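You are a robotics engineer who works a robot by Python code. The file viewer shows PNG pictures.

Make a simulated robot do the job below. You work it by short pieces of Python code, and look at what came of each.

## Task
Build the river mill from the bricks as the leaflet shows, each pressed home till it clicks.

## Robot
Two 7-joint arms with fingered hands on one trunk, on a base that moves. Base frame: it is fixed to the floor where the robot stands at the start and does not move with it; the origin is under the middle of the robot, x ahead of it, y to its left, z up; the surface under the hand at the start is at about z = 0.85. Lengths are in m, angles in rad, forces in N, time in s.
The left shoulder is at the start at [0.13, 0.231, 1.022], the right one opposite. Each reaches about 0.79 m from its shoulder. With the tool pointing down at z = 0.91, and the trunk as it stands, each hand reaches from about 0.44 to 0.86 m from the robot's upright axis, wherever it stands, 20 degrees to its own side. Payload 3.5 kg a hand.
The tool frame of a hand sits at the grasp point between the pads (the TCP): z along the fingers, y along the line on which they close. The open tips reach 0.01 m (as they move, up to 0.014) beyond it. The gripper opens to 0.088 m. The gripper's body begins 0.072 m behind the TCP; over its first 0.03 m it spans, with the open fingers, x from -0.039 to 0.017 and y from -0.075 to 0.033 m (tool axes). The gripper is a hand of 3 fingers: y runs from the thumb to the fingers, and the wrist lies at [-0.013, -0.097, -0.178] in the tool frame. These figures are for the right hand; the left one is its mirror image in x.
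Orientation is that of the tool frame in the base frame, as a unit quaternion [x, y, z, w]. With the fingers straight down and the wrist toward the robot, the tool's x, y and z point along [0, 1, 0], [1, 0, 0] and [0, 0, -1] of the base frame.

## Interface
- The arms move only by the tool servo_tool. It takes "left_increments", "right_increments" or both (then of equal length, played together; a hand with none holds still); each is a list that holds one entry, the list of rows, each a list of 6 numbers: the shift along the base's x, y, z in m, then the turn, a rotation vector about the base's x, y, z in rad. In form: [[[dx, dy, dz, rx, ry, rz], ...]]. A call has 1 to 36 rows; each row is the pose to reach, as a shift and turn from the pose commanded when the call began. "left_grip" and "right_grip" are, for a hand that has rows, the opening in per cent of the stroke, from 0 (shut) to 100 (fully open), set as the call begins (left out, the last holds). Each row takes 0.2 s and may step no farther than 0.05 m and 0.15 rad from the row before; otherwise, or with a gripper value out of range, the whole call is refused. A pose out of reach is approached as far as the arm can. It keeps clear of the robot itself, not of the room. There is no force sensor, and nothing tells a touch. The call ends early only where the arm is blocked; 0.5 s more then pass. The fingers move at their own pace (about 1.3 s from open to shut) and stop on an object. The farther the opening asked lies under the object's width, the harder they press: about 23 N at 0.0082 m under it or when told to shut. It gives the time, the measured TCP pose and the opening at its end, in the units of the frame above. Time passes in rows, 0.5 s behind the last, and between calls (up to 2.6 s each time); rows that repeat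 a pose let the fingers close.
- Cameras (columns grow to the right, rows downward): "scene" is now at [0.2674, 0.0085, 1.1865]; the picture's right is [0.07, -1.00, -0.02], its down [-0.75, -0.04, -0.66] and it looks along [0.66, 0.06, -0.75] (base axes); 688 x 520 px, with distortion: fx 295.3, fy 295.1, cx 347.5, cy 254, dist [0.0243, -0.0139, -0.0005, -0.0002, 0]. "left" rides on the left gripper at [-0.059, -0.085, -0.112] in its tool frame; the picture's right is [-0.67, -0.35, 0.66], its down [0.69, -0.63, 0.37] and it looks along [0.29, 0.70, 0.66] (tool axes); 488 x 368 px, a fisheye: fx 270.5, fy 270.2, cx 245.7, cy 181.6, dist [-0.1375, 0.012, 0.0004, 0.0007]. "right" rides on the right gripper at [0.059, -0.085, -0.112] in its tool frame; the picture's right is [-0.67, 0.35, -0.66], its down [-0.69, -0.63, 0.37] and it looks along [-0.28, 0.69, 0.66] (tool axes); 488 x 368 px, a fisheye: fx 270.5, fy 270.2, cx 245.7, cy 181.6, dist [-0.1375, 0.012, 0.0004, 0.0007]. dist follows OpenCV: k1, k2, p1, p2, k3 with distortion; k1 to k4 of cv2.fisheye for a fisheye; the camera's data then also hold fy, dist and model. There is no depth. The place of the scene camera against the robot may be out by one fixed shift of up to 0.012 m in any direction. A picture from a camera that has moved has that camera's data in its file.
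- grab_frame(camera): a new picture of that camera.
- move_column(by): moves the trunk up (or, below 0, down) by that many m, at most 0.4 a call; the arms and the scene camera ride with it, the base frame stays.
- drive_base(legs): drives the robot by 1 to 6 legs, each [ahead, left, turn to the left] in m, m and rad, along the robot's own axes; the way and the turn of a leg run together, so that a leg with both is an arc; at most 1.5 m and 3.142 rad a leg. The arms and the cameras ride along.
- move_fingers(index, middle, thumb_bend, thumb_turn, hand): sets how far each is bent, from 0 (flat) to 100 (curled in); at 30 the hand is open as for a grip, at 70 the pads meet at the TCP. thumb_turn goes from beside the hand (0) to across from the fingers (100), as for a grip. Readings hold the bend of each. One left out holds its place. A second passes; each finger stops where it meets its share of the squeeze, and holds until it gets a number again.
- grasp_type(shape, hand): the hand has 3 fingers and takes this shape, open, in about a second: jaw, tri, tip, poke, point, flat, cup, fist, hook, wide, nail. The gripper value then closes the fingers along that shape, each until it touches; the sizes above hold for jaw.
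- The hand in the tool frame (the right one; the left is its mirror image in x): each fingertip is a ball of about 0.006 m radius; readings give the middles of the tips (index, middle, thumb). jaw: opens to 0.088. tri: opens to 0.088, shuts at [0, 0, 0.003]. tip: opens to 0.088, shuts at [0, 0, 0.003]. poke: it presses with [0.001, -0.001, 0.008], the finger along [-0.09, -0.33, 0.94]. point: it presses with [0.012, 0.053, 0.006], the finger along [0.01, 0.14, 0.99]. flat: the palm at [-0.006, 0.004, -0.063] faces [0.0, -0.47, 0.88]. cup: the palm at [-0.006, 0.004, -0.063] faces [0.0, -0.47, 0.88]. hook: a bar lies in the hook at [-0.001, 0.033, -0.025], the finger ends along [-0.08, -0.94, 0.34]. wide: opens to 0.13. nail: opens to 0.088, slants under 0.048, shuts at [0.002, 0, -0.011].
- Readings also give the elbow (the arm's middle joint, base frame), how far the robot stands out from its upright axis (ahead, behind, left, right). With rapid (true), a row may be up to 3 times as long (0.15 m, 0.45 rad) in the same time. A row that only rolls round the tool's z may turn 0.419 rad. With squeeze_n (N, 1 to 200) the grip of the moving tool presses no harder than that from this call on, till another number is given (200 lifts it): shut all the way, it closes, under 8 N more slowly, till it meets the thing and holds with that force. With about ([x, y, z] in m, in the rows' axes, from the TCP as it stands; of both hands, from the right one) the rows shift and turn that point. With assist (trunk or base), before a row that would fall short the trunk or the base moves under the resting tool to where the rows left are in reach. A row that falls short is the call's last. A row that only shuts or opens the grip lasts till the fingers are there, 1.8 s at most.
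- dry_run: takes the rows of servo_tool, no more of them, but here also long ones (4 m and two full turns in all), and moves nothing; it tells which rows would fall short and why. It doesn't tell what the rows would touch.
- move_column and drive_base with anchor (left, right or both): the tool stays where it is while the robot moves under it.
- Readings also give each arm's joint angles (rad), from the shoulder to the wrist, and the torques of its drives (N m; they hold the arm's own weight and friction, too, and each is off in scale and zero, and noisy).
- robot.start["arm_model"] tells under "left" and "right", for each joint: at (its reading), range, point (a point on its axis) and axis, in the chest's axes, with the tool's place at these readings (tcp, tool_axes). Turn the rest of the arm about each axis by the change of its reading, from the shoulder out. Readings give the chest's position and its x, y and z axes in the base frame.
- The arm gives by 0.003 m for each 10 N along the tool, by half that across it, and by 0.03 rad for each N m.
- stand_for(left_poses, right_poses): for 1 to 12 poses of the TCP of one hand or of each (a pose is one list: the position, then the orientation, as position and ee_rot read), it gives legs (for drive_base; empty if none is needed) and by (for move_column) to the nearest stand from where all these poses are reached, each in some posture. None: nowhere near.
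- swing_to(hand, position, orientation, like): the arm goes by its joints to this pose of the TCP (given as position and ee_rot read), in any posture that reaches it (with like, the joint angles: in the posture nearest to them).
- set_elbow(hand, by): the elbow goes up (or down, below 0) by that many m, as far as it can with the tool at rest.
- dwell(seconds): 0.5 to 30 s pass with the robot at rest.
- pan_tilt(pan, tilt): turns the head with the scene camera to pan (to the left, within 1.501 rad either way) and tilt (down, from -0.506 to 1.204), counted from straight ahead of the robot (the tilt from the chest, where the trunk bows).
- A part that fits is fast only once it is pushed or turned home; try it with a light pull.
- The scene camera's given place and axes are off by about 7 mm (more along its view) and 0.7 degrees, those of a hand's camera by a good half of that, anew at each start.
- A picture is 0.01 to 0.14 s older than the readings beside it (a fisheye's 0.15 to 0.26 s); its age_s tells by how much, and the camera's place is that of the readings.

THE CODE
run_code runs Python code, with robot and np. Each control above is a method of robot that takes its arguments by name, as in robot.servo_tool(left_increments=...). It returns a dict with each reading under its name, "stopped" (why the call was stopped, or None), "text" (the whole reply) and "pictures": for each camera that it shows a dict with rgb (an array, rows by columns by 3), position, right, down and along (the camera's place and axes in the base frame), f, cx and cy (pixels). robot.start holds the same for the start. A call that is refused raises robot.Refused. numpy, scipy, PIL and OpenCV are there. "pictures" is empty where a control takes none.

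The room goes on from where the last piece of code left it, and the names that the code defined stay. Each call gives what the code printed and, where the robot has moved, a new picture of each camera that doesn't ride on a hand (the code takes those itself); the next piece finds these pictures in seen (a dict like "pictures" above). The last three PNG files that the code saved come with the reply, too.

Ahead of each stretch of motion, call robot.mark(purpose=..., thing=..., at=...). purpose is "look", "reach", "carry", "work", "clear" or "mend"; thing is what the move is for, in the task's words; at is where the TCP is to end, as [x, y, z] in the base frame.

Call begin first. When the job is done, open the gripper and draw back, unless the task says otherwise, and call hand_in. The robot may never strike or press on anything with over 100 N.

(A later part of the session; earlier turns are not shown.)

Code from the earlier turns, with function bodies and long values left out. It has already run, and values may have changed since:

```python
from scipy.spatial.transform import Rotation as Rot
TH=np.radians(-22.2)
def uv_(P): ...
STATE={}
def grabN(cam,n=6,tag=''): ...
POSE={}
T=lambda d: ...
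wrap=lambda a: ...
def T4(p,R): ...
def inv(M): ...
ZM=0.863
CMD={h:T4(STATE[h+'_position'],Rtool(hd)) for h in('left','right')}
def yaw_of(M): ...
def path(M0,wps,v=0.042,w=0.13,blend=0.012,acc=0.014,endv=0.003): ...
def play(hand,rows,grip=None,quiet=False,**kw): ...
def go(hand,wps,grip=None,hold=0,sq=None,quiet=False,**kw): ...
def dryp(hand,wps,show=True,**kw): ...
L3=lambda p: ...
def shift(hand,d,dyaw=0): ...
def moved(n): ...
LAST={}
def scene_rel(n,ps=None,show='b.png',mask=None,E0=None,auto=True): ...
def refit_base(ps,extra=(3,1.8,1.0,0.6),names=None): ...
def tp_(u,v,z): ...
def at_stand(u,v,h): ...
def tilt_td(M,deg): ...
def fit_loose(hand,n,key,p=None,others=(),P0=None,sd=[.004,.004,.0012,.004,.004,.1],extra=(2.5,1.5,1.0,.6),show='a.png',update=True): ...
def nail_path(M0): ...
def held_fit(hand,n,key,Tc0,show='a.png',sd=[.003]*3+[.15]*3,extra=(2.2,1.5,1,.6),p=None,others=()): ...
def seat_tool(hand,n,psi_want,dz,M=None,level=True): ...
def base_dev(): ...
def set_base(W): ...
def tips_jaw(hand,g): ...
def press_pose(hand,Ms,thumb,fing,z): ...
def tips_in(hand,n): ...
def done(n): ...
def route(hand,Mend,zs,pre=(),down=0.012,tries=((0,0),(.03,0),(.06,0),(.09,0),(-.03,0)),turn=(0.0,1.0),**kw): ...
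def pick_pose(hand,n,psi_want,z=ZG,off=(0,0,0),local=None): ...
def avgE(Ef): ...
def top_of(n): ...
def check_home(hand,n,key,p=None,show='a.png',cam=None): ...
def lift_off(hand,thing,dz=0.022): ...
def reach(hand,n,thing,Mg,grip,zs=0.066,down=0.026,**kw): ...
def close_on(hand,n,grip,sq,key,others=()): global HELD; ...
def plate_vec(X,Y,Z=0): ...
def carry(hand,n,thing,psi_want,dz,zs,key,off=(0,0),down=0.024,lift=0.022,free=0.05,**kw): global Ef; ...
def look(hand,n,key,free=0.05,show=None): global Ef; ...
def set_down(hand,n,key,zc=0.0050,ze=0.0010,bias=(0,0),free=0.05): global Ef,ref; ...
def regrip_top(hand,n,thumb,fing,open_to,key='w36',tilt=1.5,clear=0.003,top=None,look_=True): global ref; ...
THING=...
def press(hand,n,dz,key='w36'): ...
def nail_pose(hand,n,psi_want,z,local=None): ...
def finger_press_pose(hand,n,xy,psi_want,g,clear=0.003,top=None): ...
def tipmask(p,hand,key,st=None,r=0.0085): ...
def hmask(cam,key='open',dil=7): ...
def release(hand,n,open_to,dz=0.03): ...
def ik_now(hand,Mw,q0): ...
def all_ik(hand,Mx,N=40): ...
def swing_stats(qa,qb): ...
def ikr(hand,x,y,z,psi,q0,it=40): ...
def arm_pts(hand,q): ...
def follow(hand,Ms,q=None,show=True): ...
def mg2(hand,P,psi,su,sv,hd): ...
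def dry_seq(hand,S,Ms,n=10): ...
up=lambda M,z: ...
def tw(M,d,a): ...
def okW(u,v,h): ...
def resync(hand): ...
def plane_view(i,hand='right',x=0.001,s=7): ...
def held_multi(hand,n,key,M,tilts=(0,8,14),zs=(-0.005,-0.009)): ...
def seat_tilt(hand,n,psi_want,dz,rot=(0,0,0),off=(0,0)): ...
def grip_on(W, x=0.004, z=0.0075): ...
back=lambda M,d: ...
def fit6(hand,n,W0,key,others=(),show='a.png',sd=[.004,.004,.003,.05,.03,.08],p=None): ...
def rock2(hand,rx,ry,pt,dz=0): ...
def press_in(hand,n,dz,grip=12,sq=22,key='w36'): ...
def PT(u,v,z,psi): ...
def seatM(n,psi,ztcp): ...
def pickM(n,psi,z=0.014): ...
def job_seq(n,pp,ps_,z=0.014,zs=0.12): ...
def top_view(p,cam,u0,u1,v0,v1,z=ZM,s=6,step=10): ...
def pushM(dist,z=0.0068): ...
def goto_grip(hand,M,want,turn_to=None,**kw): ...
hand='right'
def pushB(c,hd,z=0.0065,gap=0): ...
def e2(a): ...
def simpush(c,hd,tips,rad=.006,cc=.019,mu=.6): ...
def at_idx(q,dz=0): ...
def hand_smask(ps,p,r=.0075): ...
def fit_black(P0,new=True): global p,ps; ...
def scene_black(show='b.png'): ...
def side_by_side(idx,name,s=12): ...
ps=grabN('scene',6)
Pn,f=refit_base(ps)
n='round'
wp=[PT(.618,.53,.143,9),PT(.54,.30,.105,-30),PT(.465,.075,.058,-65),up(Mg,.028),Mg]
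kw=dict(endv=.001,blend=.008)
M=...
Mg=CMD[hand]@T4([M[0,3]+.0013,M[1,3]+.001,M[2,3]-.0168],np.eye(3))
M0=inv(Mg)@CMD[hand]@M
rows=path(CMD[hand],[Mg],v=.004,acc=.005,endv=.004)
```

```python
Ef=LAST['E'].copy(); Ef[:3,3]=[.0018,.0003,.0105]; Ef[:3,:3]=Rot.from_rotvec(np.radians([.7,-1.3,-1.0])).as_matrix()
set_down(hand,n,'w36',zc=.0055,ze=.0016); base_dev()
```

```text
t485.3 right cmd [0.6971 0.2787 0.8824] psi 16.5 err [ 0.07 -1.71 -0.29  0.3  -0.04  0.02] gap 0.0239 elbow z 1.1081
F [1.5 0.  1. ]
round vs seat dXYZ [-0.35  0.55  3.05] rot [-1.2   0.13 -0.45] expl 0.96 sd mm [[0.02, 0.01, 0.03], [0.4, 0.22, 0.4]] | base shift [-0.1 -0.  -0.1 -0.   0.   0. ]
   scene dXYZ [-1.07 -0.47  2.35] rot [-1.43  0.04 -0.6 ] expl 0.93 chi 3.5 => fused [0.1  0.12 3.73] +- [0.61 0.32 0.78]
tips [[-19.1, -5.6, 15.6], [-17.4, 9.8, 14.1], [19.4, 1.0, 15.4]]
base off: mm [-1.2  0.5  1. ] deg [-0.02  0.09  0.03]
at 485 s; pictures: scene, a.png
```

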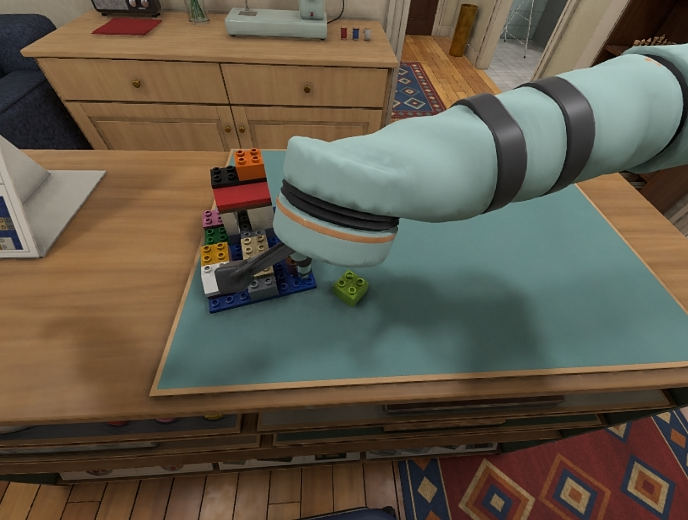

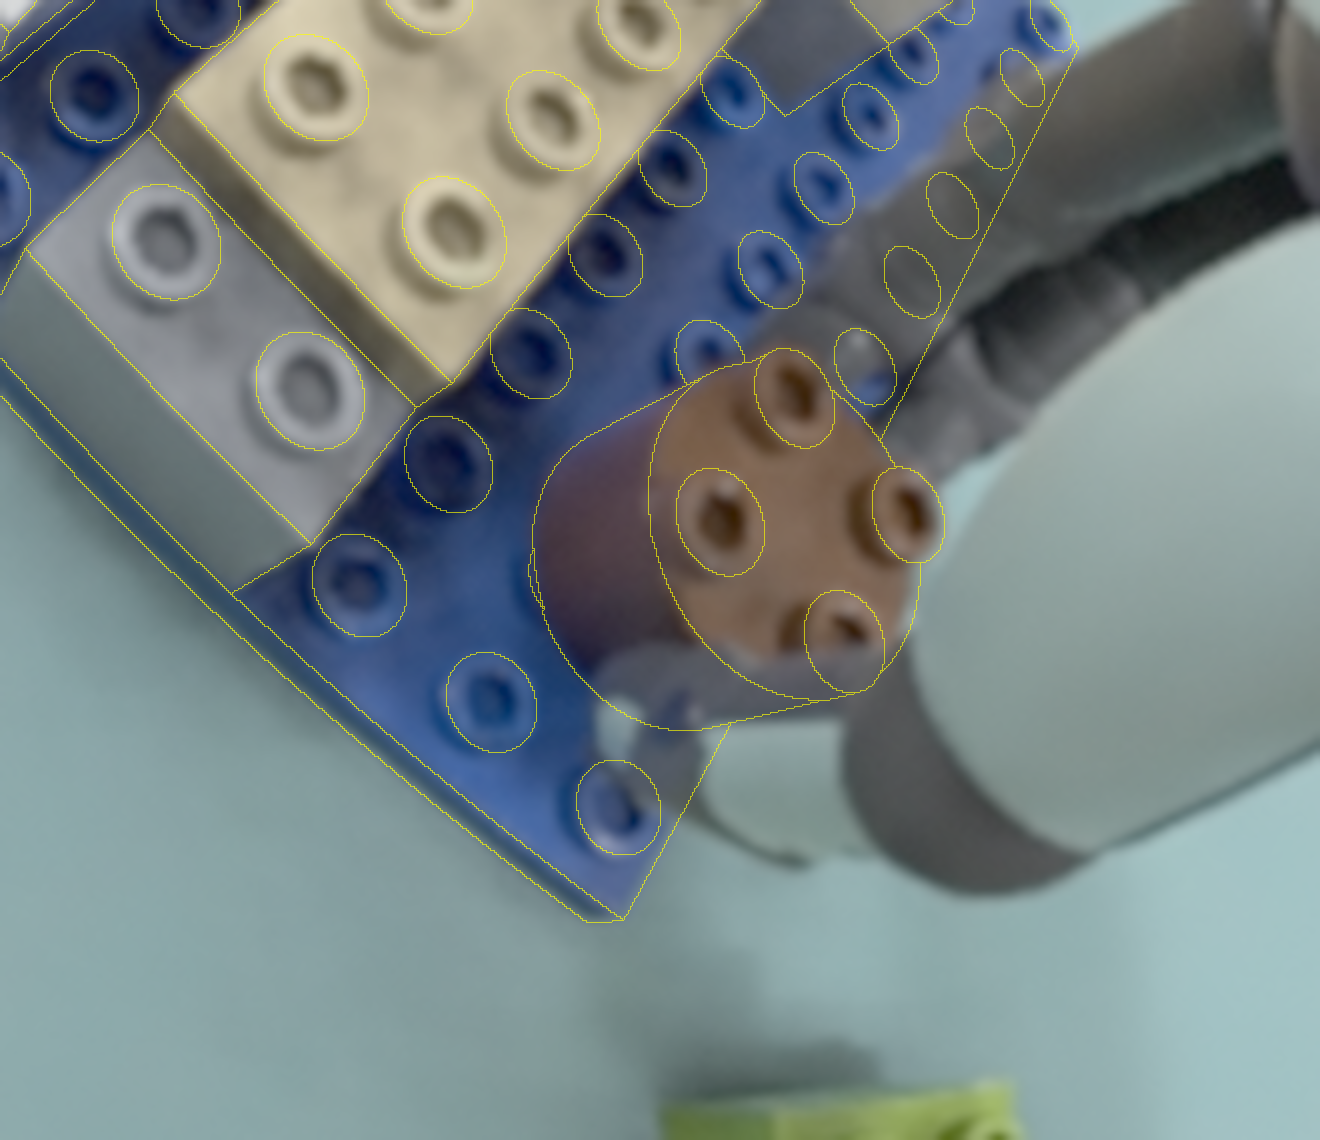

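```python
z=press_in(hand,n,.0095,grip=10)
```

```text
t486.7 right cmd [0.6971 0.2787 0.8729] psi 16.5 err [-1.53 -1.61  5.51  0.38  0.04  0.02] gap 0.0211 elbow z 1.1056
F [-1.2 -2.3 17.5]
round [right] corner gaps mm [ 0.16 -0.03 -0.06  0.13] mean 0.05 expl 0.92 (other start: 2.11, 0.75)
[[-17.7, -6.7, 10.9], [-17.3, 9.1, 10.6], [18.7, 0.8, 10.9]]
base off: mm [-0.3 -0.6  1.9] deg [-0.    0.09  0.17]
at 487 s; pictures: scene, a.png
```

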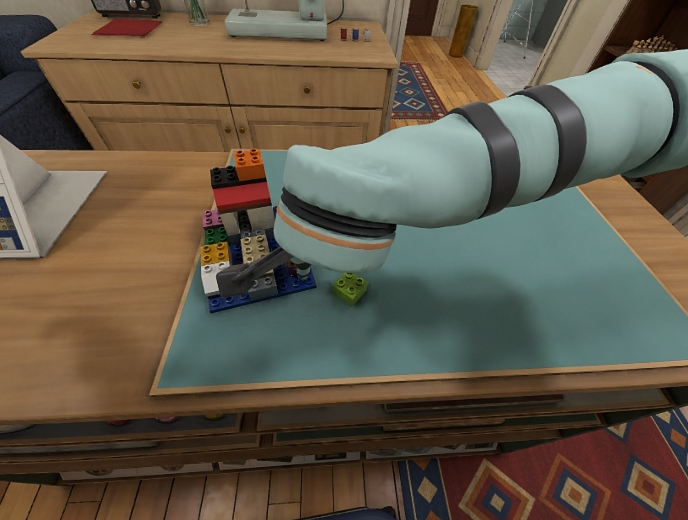

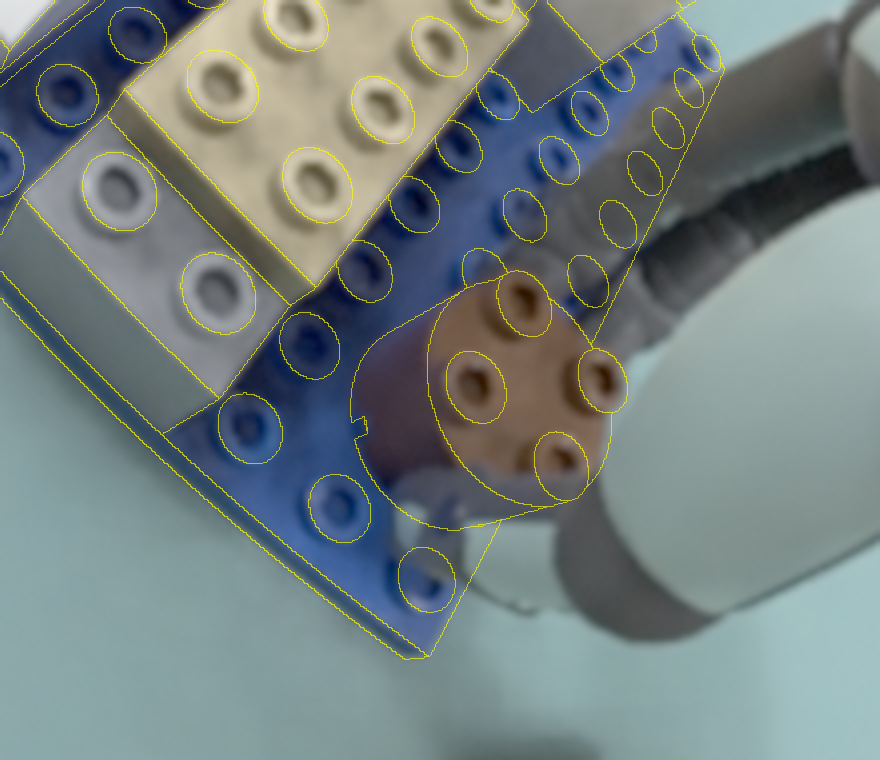

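```python
robot.mark(purpose='clear',thing=THING[n],at=L3(CMD[hand][:3,3]+[0,0,.036]))
play(hand,[[0,0,.0052,0,0,0]],quiet=True)
play(hand,[[0,0,z,0,0,0] for z in (.002,.008,.020,.031)],grip=54,squeeze_n=200)
z=check_home(hand,n,'w36'); base_dev(); ps=grabN('scene',6)
Mg=pick_pose(hand,'green22',-46,z=.018); print(uv_(CMD[hand][:3,3]),uv_(Mg[:3,3]))
for psi in (-46,44):
    Mg=pick_pose(hand,'green22',psi,z=.018); print(psi,dryp(hand,[PT(.56,.46,.065,10),up(Mg,.04),Mg,up(Mg,.05),seatM('green22',14,.04),seatM('green22',14,.004)],show=False)[:160])
```

```text
t488.6 right cmd [0.6971 0.2787 0.9091] psi 16.5 err [-0.93 -2.01 -1.69  0.39  0.2   0.02] gap 0.0456 elbow z 1.1247
round [right] corner gaps mm [-0.27 -0.37 -0.44 -0.34] mean -0.35 expl 0.95 (other start: -0.27, 0.95)
base off: mm [-0.9  0.4  2. ] deg [-0.04  0.04  0.45]
[[0.5401 0.5215 0.9091]] [[0.7953 0.3203 0.8768]]
-46 every row is in reach
44 right hand would fall short: row 8, 9, 10, 11, 12, 13 (row 8: joint 7 at its end (1 is at the shoulder); short by 0.027 m and 0.052 rad; another posture of the
at 489 s; pictures: scene, a.png
```

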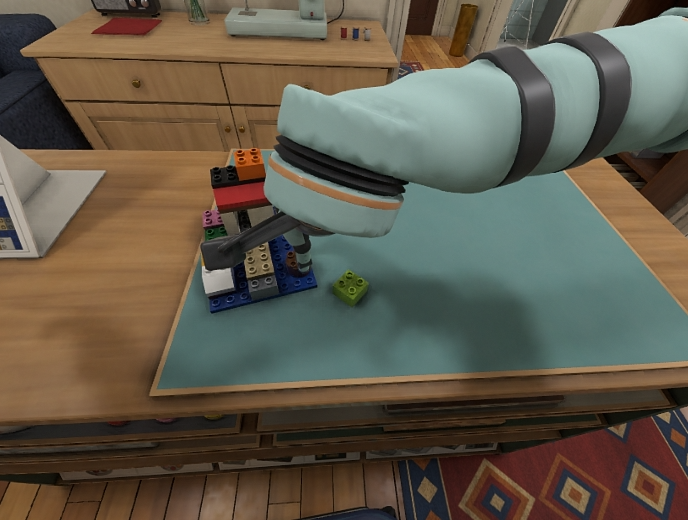

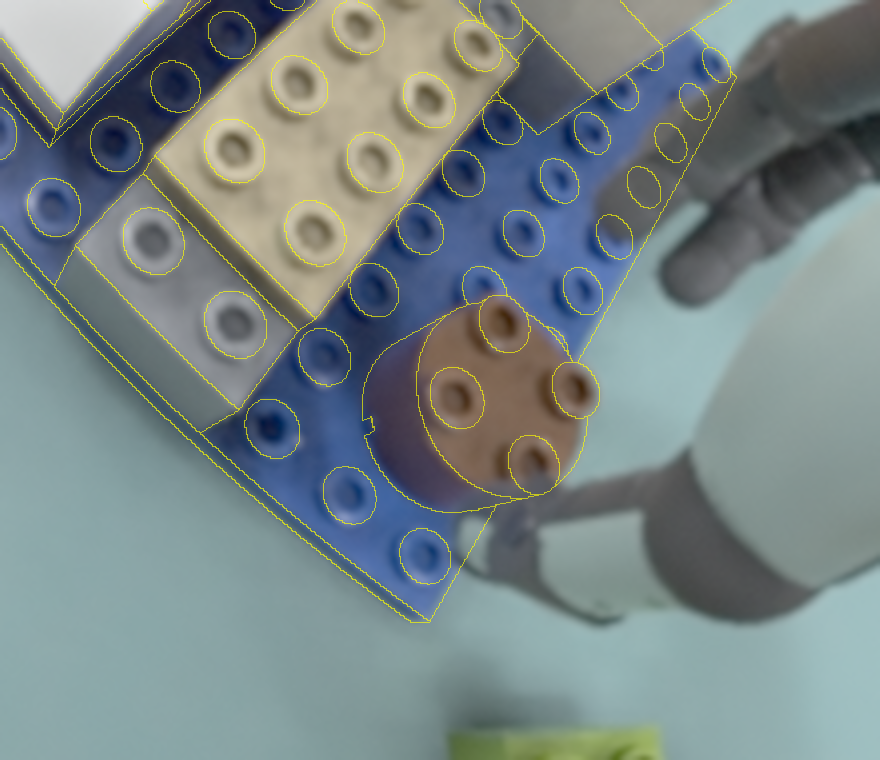

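```python
done('round'); n='green22'; Mg=pick_pose(hand,n,-46,z=.018)
wp=[PT(.548,.47,.060,10),PT(.66,.385,.064,-18),PT(.775,.327,.056,-43),up(Mg,.028),Mg]; kw=dict(endv=.001,blend=.008)
if 'every' in dryp(hand,wp,**kw):
    robot.mark(purpose='reach',thing=THING[n],at=L3(Mg[:3,3])); go(hand,wp,**kw); M,Wc=fit_loose(hand,n,'w36')
ps=grabN('scene',6); check_home(hand,'round','w36',p=ps,cam='scene',show='b.png'); Pn,f=refit_base(ps)
```

```text
done: ['greenP', 'brownP', 'greyA', 'greyB', 'pink', 'yellow', 'white', 'arch', 'tan', 'creamB', 'creamA', 'window', 'brown44', 'redF', 'redN', 'black', 'orange', 'round']
14 rows: every row is in reach
t491.9 right cmd [ 0.8574 -0.0039  0.8768] psi -46.8 err [-1.08 -1.16 -0.13  0.11  0.02  0.2 ] gap 0.0469 elbow z 1.0796
green22 in tool [-1.4 -1.1 18.9] table [0.7932 0.3184 0.8586] yaw -46.5 cmd frame [0.7935 0.3201 0.8579] expl 0.93 moved [ 0.6 -1.3 -0.2  0.1 -0.2  0.3]
round [scene] corner gaps mm [-0.77 -0.42 -0.44 -0.78] mean -0.60 expl 0.93 (other start: -0.58, 0.93)
base moved [-0.53  0.5  -0.09 -0.08  0.08  0.41] expl 0.96
at 492 s; pictures: scene, a.png, b.png
```

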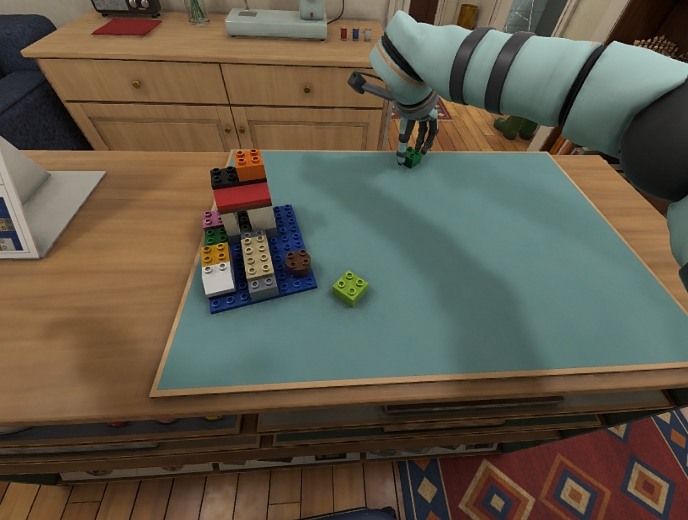

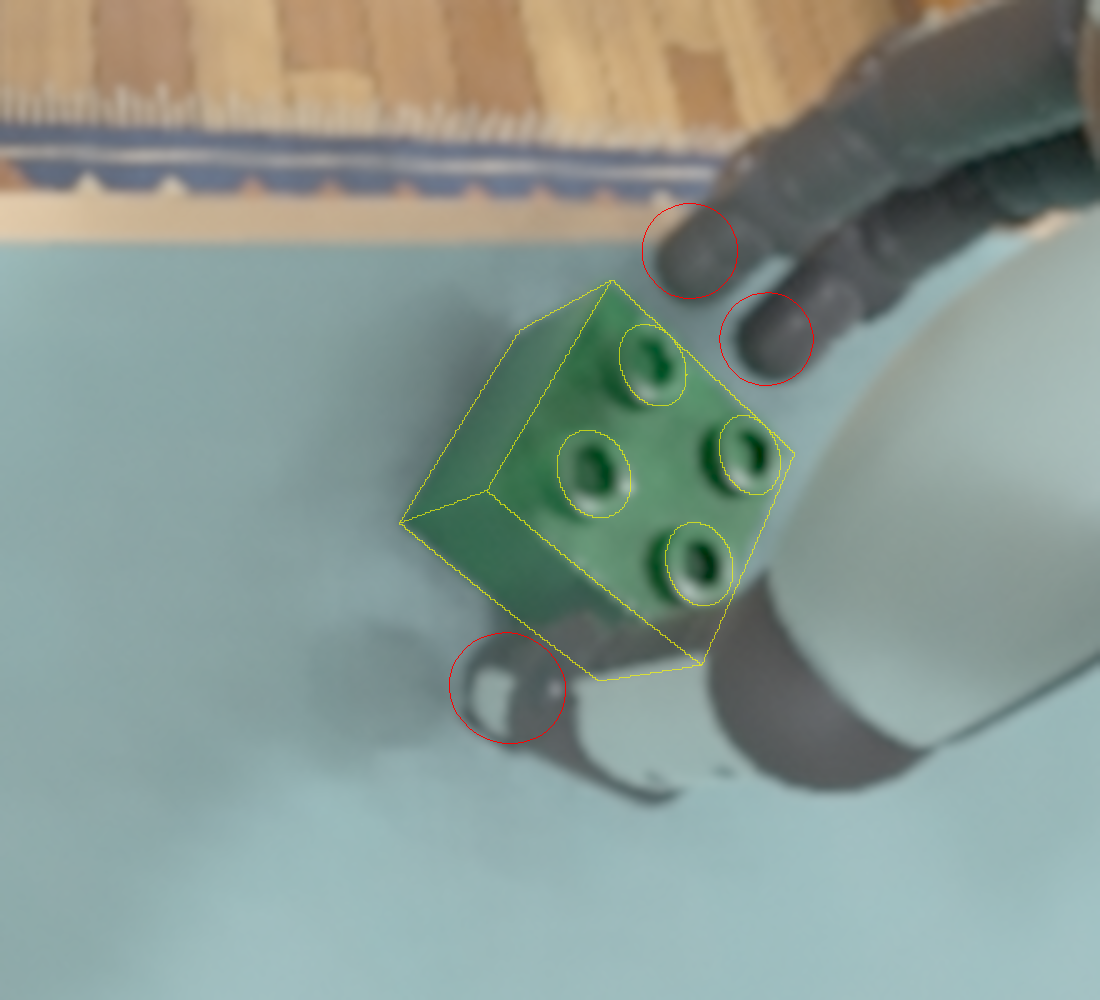

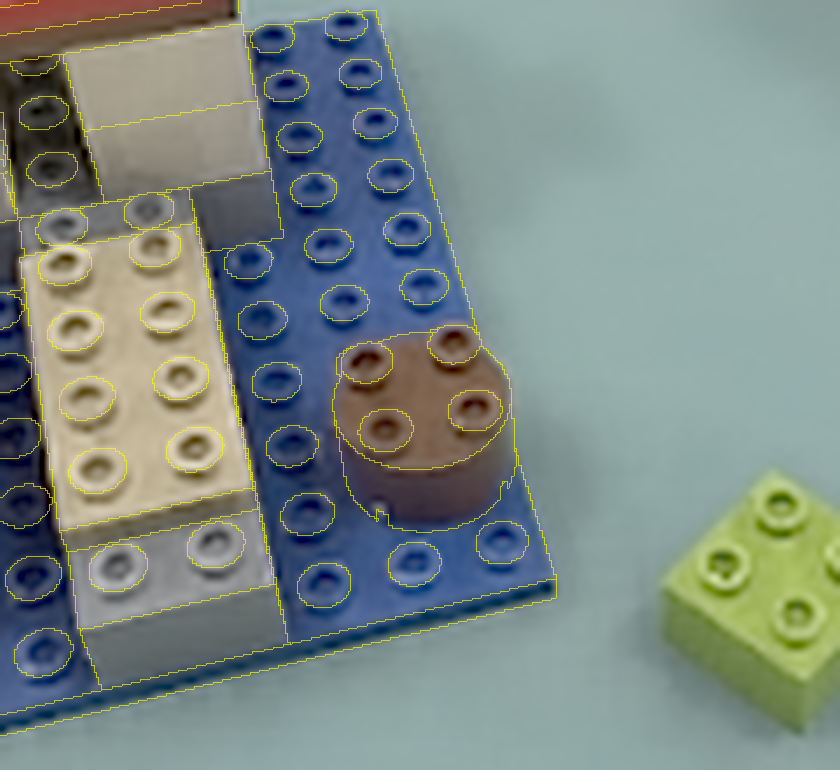

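```python
POSE['base']=Pn.copy()
Mg=CMD[hand]@T4([M[0,3]+.0015,M[1,3]+.0007,.0014],np.eye(3)); M0=inv(Mg)@CMD[hand]@M
go(hand,[Mg],grip=19,sq=10,hold=2,endv=.002,acc=.003)
HELD=held_fit(hand,n,'w36',M0,sd=[.003]*3+[.08]*3,extra=(1.8,1,.6)); moved(n)
assert .024<STATE['right_finger_gap']<.032 and abs(HELD[2,3]-.017)<.003
Mh=seat_tool(hand,n,14,0.0085); Mh[:3,3]+=plate_vec(0,0); b=uv_(Mh[:3,3])[0]; print(b,np.degrees(wrap(yaw_of(Mh)-TH)))
wp=[shift(hand,[0,0,.022]),PT(.76,.333,.062,-40),PT(.64,.40,.072,-12),PT(.548,.475,.074,11),T4(np.r_[Mh[:2,3],ZM+.074],Mh[:3,:3]),Mh]; kw=dict(endv=0.0006,blend=0.007)
if 'every' in dryp(hand,wp,**kw):
    robot.mark(purpose='carry',thing=THING[n],at=L3(seat_tool(hand,n,14,0)[:3,3]))
    go(hand,wp,**kw); look(hand,n,'w36',show='b.png'); print(tips_in(hand,n)); base_dev()
```

```text
t493.0 right cmd [ 0.8573 -0.0035  0.8754] psi -46.8 err [-1.49 -0.66  0.27  0.11  0.02  0.2 ] gap 0.0297 elbow z 1.0799
green22 in tool mm [-0.48  0.45 16.88] up axis deg [ 0.  -1.3] x axis 91.3 expl 0.92 tips in part [[19.1, 6.7, 13.8], [20.1, -8.7, 13.5], [-20.0, 0.1, 15.0]]
[0.5397 0.5193 0.9098] 15.690096685037016
14 rows: every row is in reach
t496.2 right cmd [0.6959 0.2769 0.9098] psi 15.7 err [-1.02 -0.49 -0.81  0.19  0.48 -0.14] gap 0.0275 elbow z 1.1253
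green22 vs seat dXYZ [0.58 0.72 8.71] rot [-2.17  0.94  1.59] expl 0.95 sd mm [[0.02, 0.01, 0.03], [0.25, 0.14, 0.29]] | base shift [ 0.6 -0.6 -0.7  0.  -0.1 -0. ]
   in tool [ 0.6  -0.13 16.23] tilt [-2.1 -1.3]
   scene dXYZ [-0.9   0.36  7.09] rot [-2.68  0.91  1.35] expl 0.93 chi 1.8 => fused [0.9  0.43 9.23] +- [0.48 0.27 0.67]
[[-18.3, -4.0, 22.1], [-19.2, 10.4, 21.7], [20.7, 1.8, 21.7]]
base off: mm [ 0.6 -0.6 -0.8] deg [ 0.01 -0.13 -0.01]
at 496 s; pictures: scene, a.png, b.png
```

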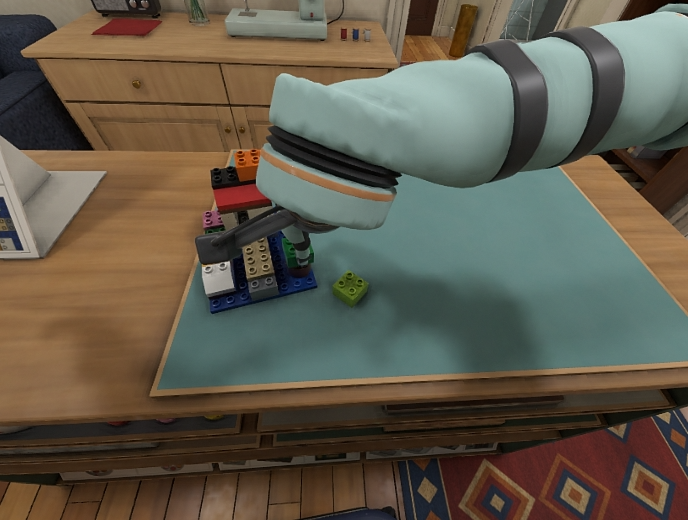

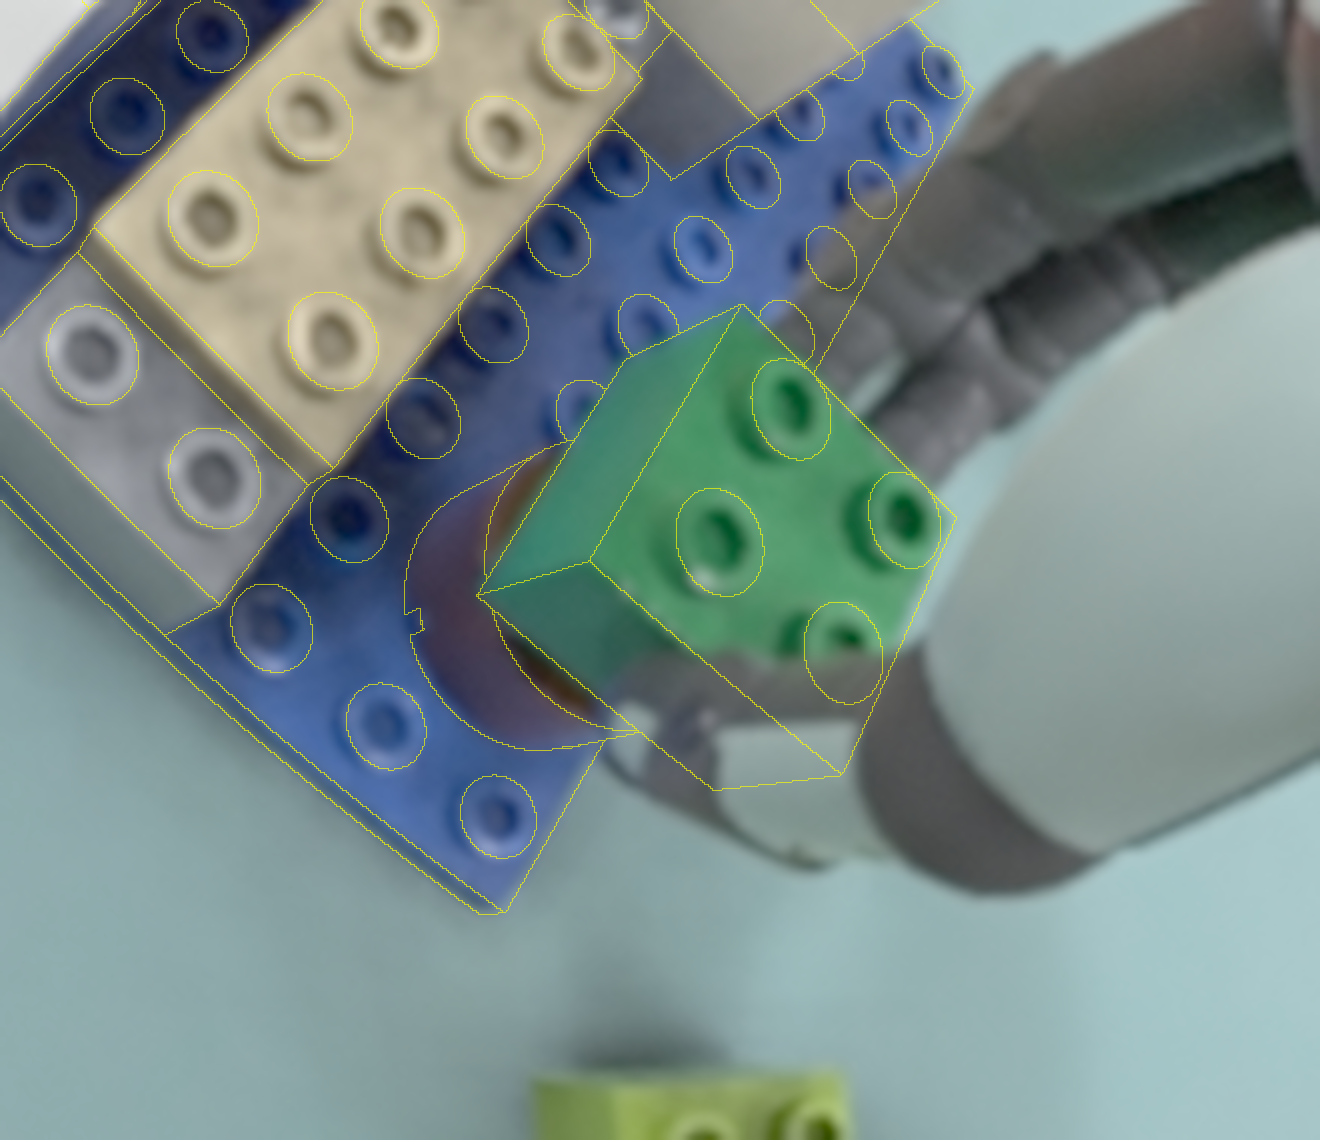

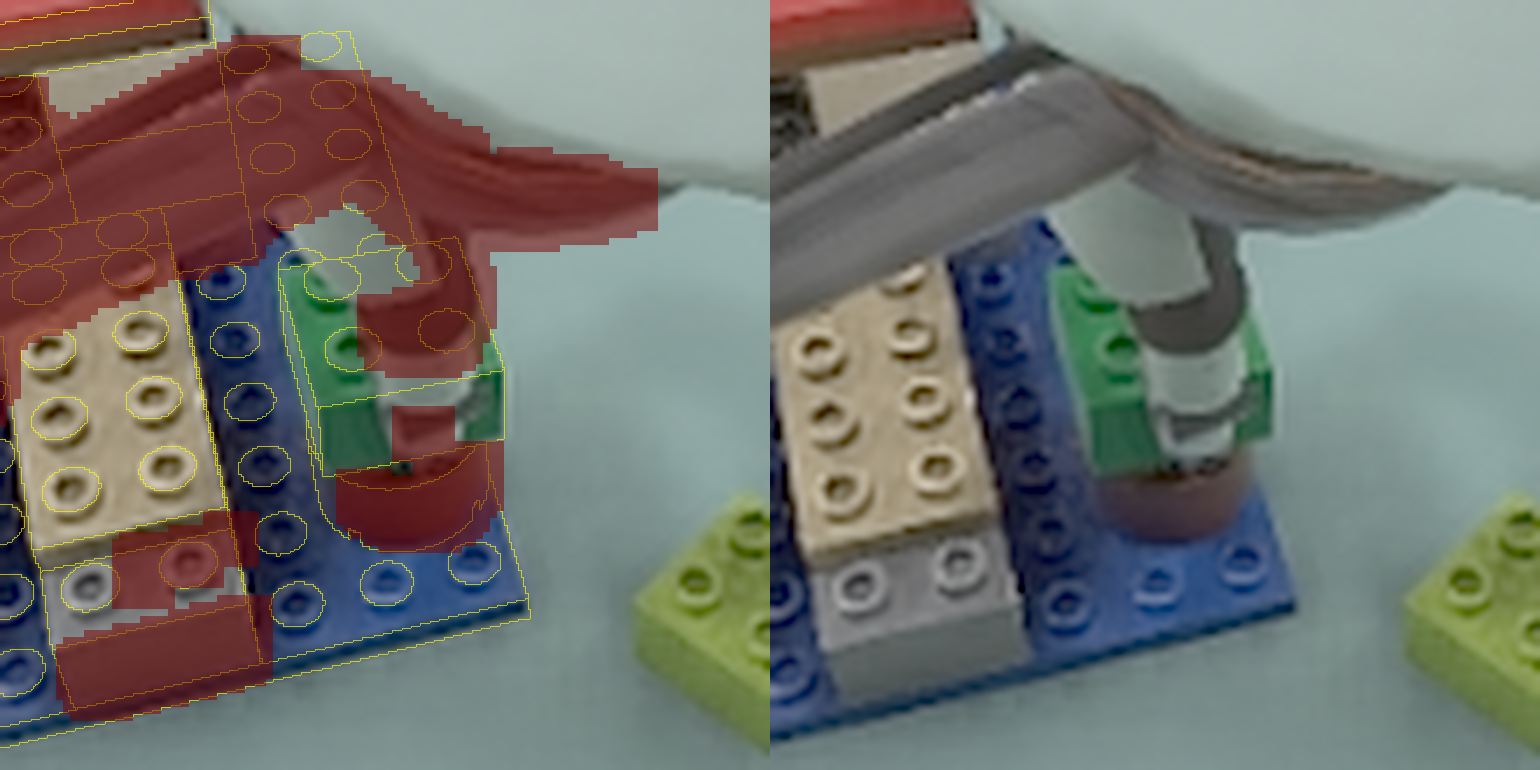

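```python
set_down(hand,n,'w36',zc=.0055,ze=.0014); base_dev()
```

```text
t497.2 right cmd [0.6972 0.2778 0.902 ] psi 14.1 err [-0.99 -0.58  0.81  0.32  0.17 -0.  ] gap 0.0274 elbow z 1.1293
F [-0.9 -0.1  4.9]
green22 vs seat dXYZ [-0.02  0.26  3.34] rot [0.43 0.1  0.38] expl 0.95 sd mm [[0.02, 0.01, 0.03], [0.29, 0.16, 0.3]] | base shift [-0.  -0.  -0.1 -0.   0.1  0. ]
   scene dXYZ [-0.65 -0.1   1.45] rot [-0.5  -1.16 -0.74] expl 0.92 chi 4.1 => fused [0.3  0.02 3.61] +- [0.46 0.28 0.63]
tips [[-19.2, -4.7, 16.3], [-19.7, 9.7, 16.4], [19.4, 0.5, 17.6]]
base off: mm [-0.6 -0.4 -0. ] deg [-0.    0.1   0.06]
at 497 s; pictures: scene, a.png
```

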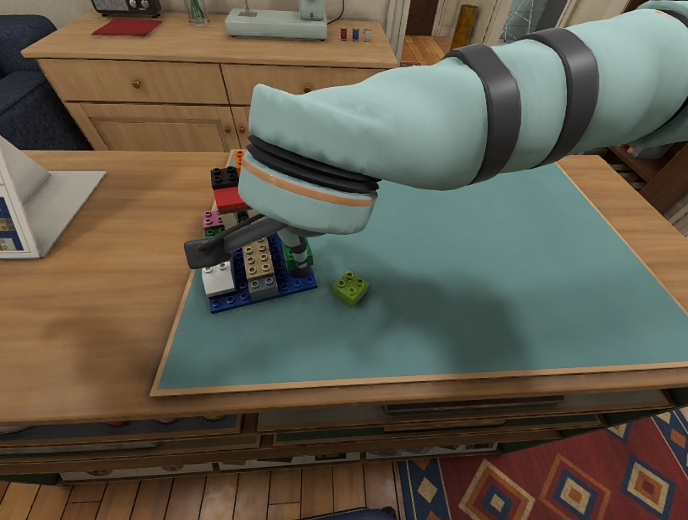

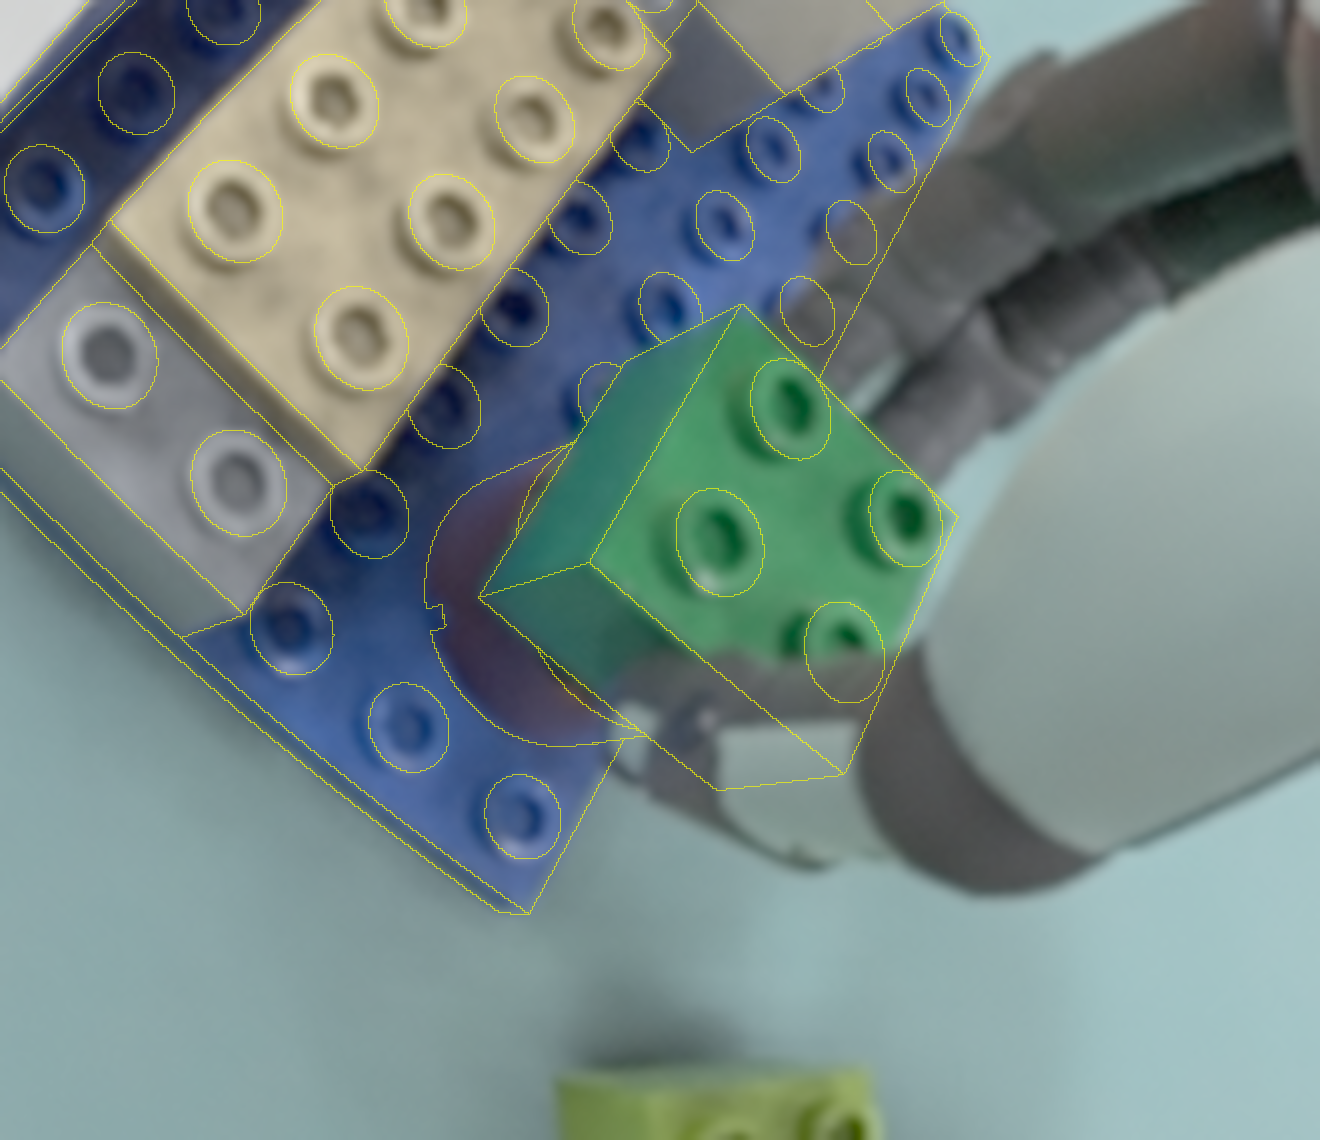

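```python
z=press_in(hand,n,.009)
```

```text
t498.3 right cmd [0.6972 0.2778 0.893 ] psi 14.1 err [-0.19  0.12  7.31  0.29 -0.16  0.  ] gap 0.0252 elbow z 1.1245
F [-2.  -1.2 19.1]
green22 [right] corner gaps mm [-0.11  0.1   0.5   0.3 ] mean 0.20 expl 0.94 (other start: 2.75, 0.76)
[[-19.4, -5.9, 10.7], [-19.3, 8.4, 11.0], [18.5, 0.0, 12.8]]
base off: mm [-0.7 -0.9  0.4] deg [-0.1   0.05  0.08]
at 498 s; pictures: scene, a.png
```

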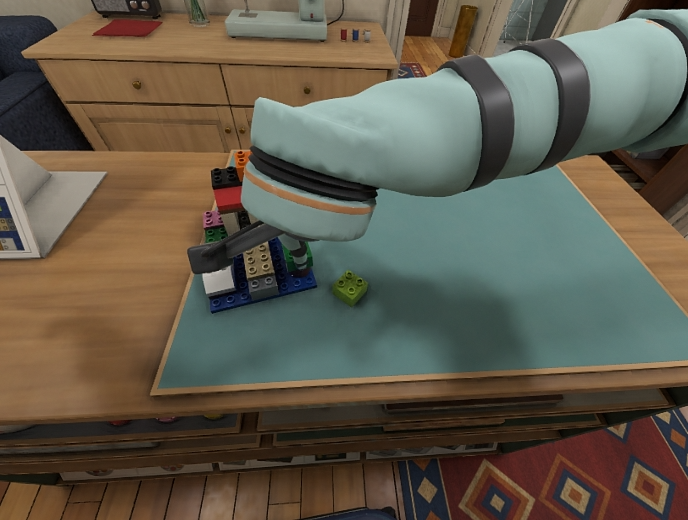

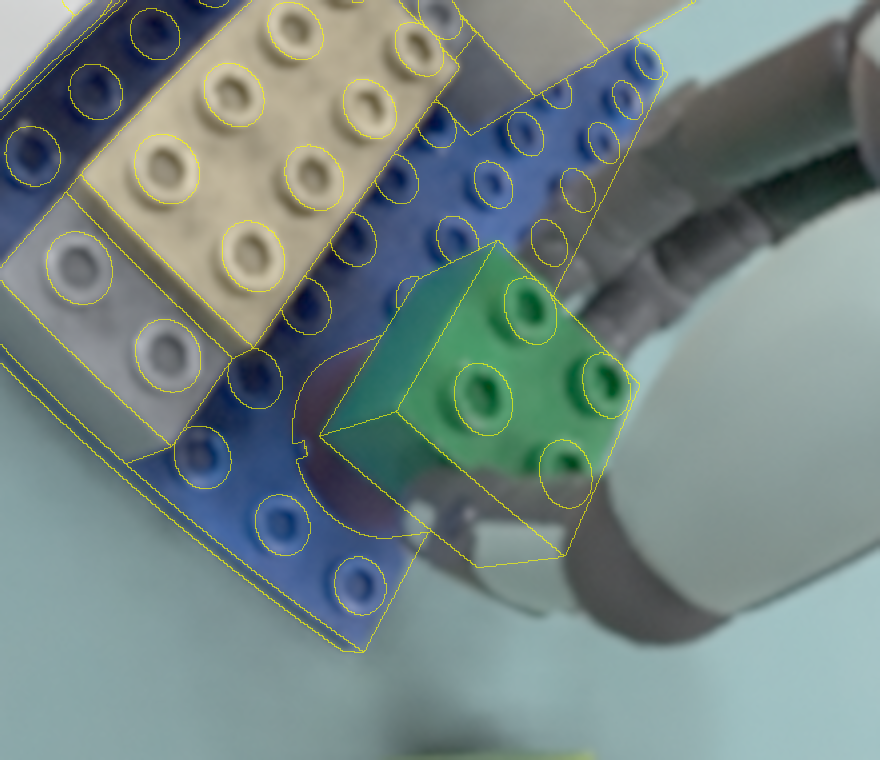

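```python
release(hand,n,54,0.028)
z=check_home(hand,n,'w36'); base_dev()
```

```text
green22 [right] corner gaps mm [-0.89 -0.73 -1.06 -1.22] mean -0.98 expl 0.95 (other start: -0.98, 0.95)
base off: mm [-0.1 -0.7  0.8] deg [-0.04 -0.16 -0.13]
at 500 s; pictures: scene, a.png
```

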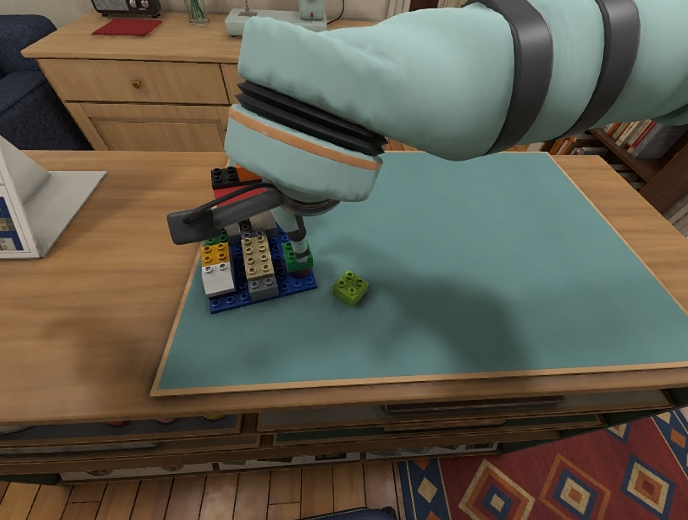

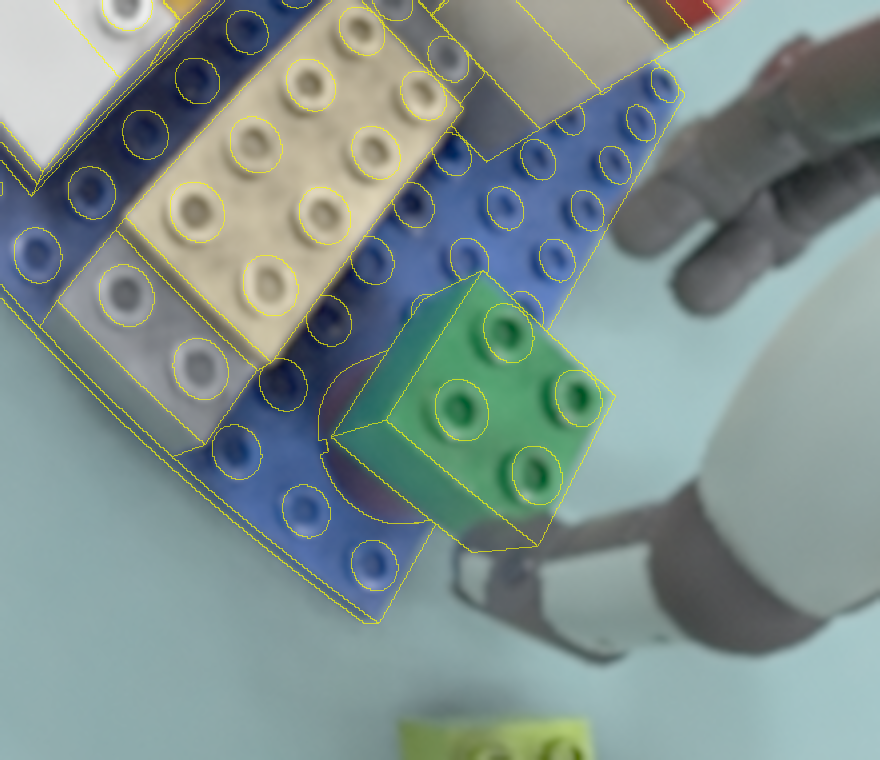

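```python
done('green22'); n='lime'; POSE[n]=np.r_[tp_(.5047,.4548,0)[:2],ZM,T(-41.9)]; Mg=pick_pose(hand,n,-42,z=.0175); print(uv_(CMD[hand][:3,3]))
wp=[PT(.520,.482,.072,-16),up(Mg,.043),up(Mg,.022),Mg]; kw=dict(endv=.001,blend=.007)
if 'every' in dryp(hand,wp,**kw):
    robot.mark(purpose='reach',thing=THING[n],at=L3(Mg[:3,3])); go(hand,wp,**kw); M,Wc=fit_loose(hand,n,'w36')
```

```text
done: ['greenP', 'brownP', 'greyA', 'greyB', 'pink', 'yellow', 'white', 'arch', 'tan', 'creamB', 'creamA', 'window', 'brown44', 'redF', 'redN', 'black', 'orange', 'round', 'green22']
[[0.5406 0.5206 0.9283]]
13 rows: every row is in reach
t503.1 right cmd [0.6408 0.2304 0.8763] psi -41.9 err [-1.18 -0.72  0.87  0.36 -0.03 -0.02] gap 0.0472 elbow z 1.138
lime in tool [-0.8 -1.5 19.1] table [0.5049 0.4548 0.8575] yaw -41.9 cmd frame [0.5045 0.4559 0.8573] expl 0.91 moved [ 0.2  0.1 -1.4  0.1  0.   0. ]
at 503 s; pictures: scene, a.png
```

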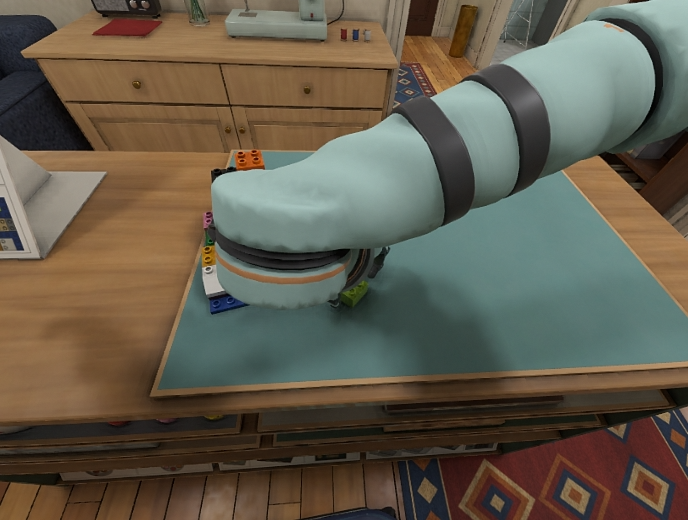

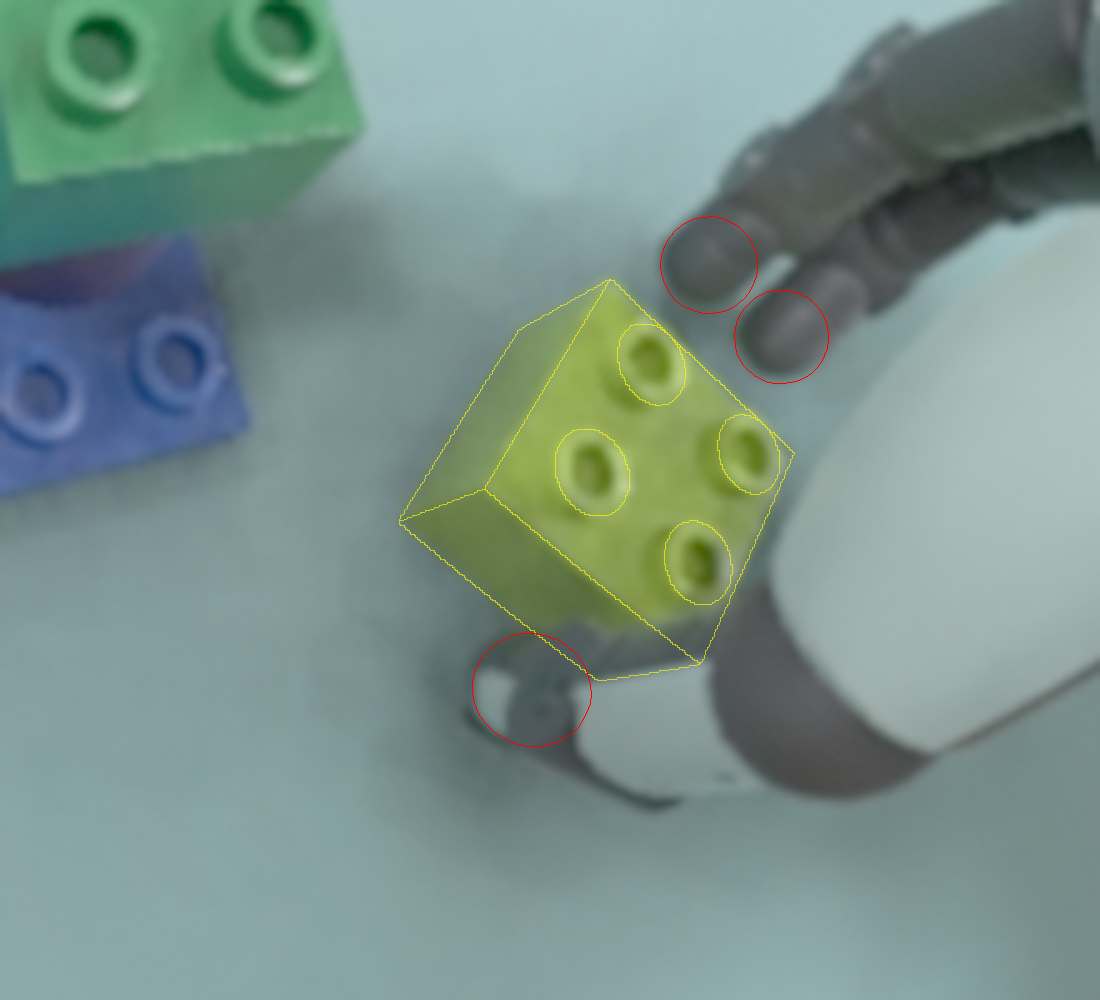

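```python
Mg=CMD[hand]@T4([M[0,3]+.0015,M[1,3]+.0007,.0014],np.eye(3)); M0=inv(Mg)@CMD[hand]@M
go(hand,[Mg],grip=19,sq=10,hold=2,endv=.002,acc=.003)
HELD=held_fit(hand,n,'w36',M0,sd=[.003]*3+[.08]*3,extra=(1.8,1,.6)); moved(n)
assert .024<STATE['right_finger_gap']<.032 and abs(HELD[2,3]-.017)<.003
Mh=seat_tool(hand,n,14,0.0085); b=uv_(Mh[:3,3])[0]; print(b,np.degrees(wrap(yaw_of(Mh)-TH)))
wp=[shift(hand,[0,0,.03]),PT(.508,.460,.078,-28),PT(.522,.488,.090,-4),T4(np.r_[Mh[:2,3],ZM+.088],Mh[:3,:3]),Mh]; kw=dict(endv=0.0006,blend=0.006)
if 'every' in dryp(hand,wp,**kw):
    robot.mark(purpose='carry',thing=THING[n],at=L3(seat_tool(hand,n,14,0)[:3,3]))
    go(hand,wp,**kw); look(hand,n,'w36',show='b.png'); print(tips_in(hand,n)); base_dev()
```

```text
t504.2 right cmd [0.641  0.2315 0.8749] psi -41.9 err [-1.15 -1.08 -0.43  0.36 -0.03 -0.02] gap 0.029 elbow z 1.1389
lime in tool mm [-1.38  0.38 17.06] up axis deg [ 0.3 -0.3] x axis 89.5 expl 0.90 tips in part [[20.3, 6.0, 14.4], [20.5, -7.3, 13.9], [-19.6, 1.4, 16.0]]
[0.5396 0.5202 0.9292] 13.963920883309575
13 rows: every row is in reach
t507.0 right cmd [0.6961 0.2778 0.9292] psi 14.0 err [-0.43 -1.18  0.61  0.1   0.24  0.05] gap 0.0277 elbow z 1.1415
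lime vs seat dXYZ [ 0.75  0.21 11.64] rot [ 0.43 -0.65 -0.44] expl 0.96 sd mm [[0.02, 0.01, 0.04], [0.18, 0.08, 0.2]] | base shift [ 0.5  0.1 -2.1 -0.1 -0.1 -0.2]
   in tool [-0.86 -0.94 15.74] tilt [0.4 0.5]
   scene dXYZ [-1.37  0.7   8.77] rot [ 0.64 -0.92 -0.87] expl 0.92 chi 1.3 => fused [ 0.49  0.43 11.14] +- [0.43 0.26 0.6 ]
[[-18.9, -5.5, 24.1], [-20.9, 8.3, 24.2], [19.1, -0.7, 26.2]]
base off: mm [ 0.4  0.2 -2.1] deg [-0.11 -0.11 -0.18]
at 507 s; pictures: scene, a.png, b.png
```

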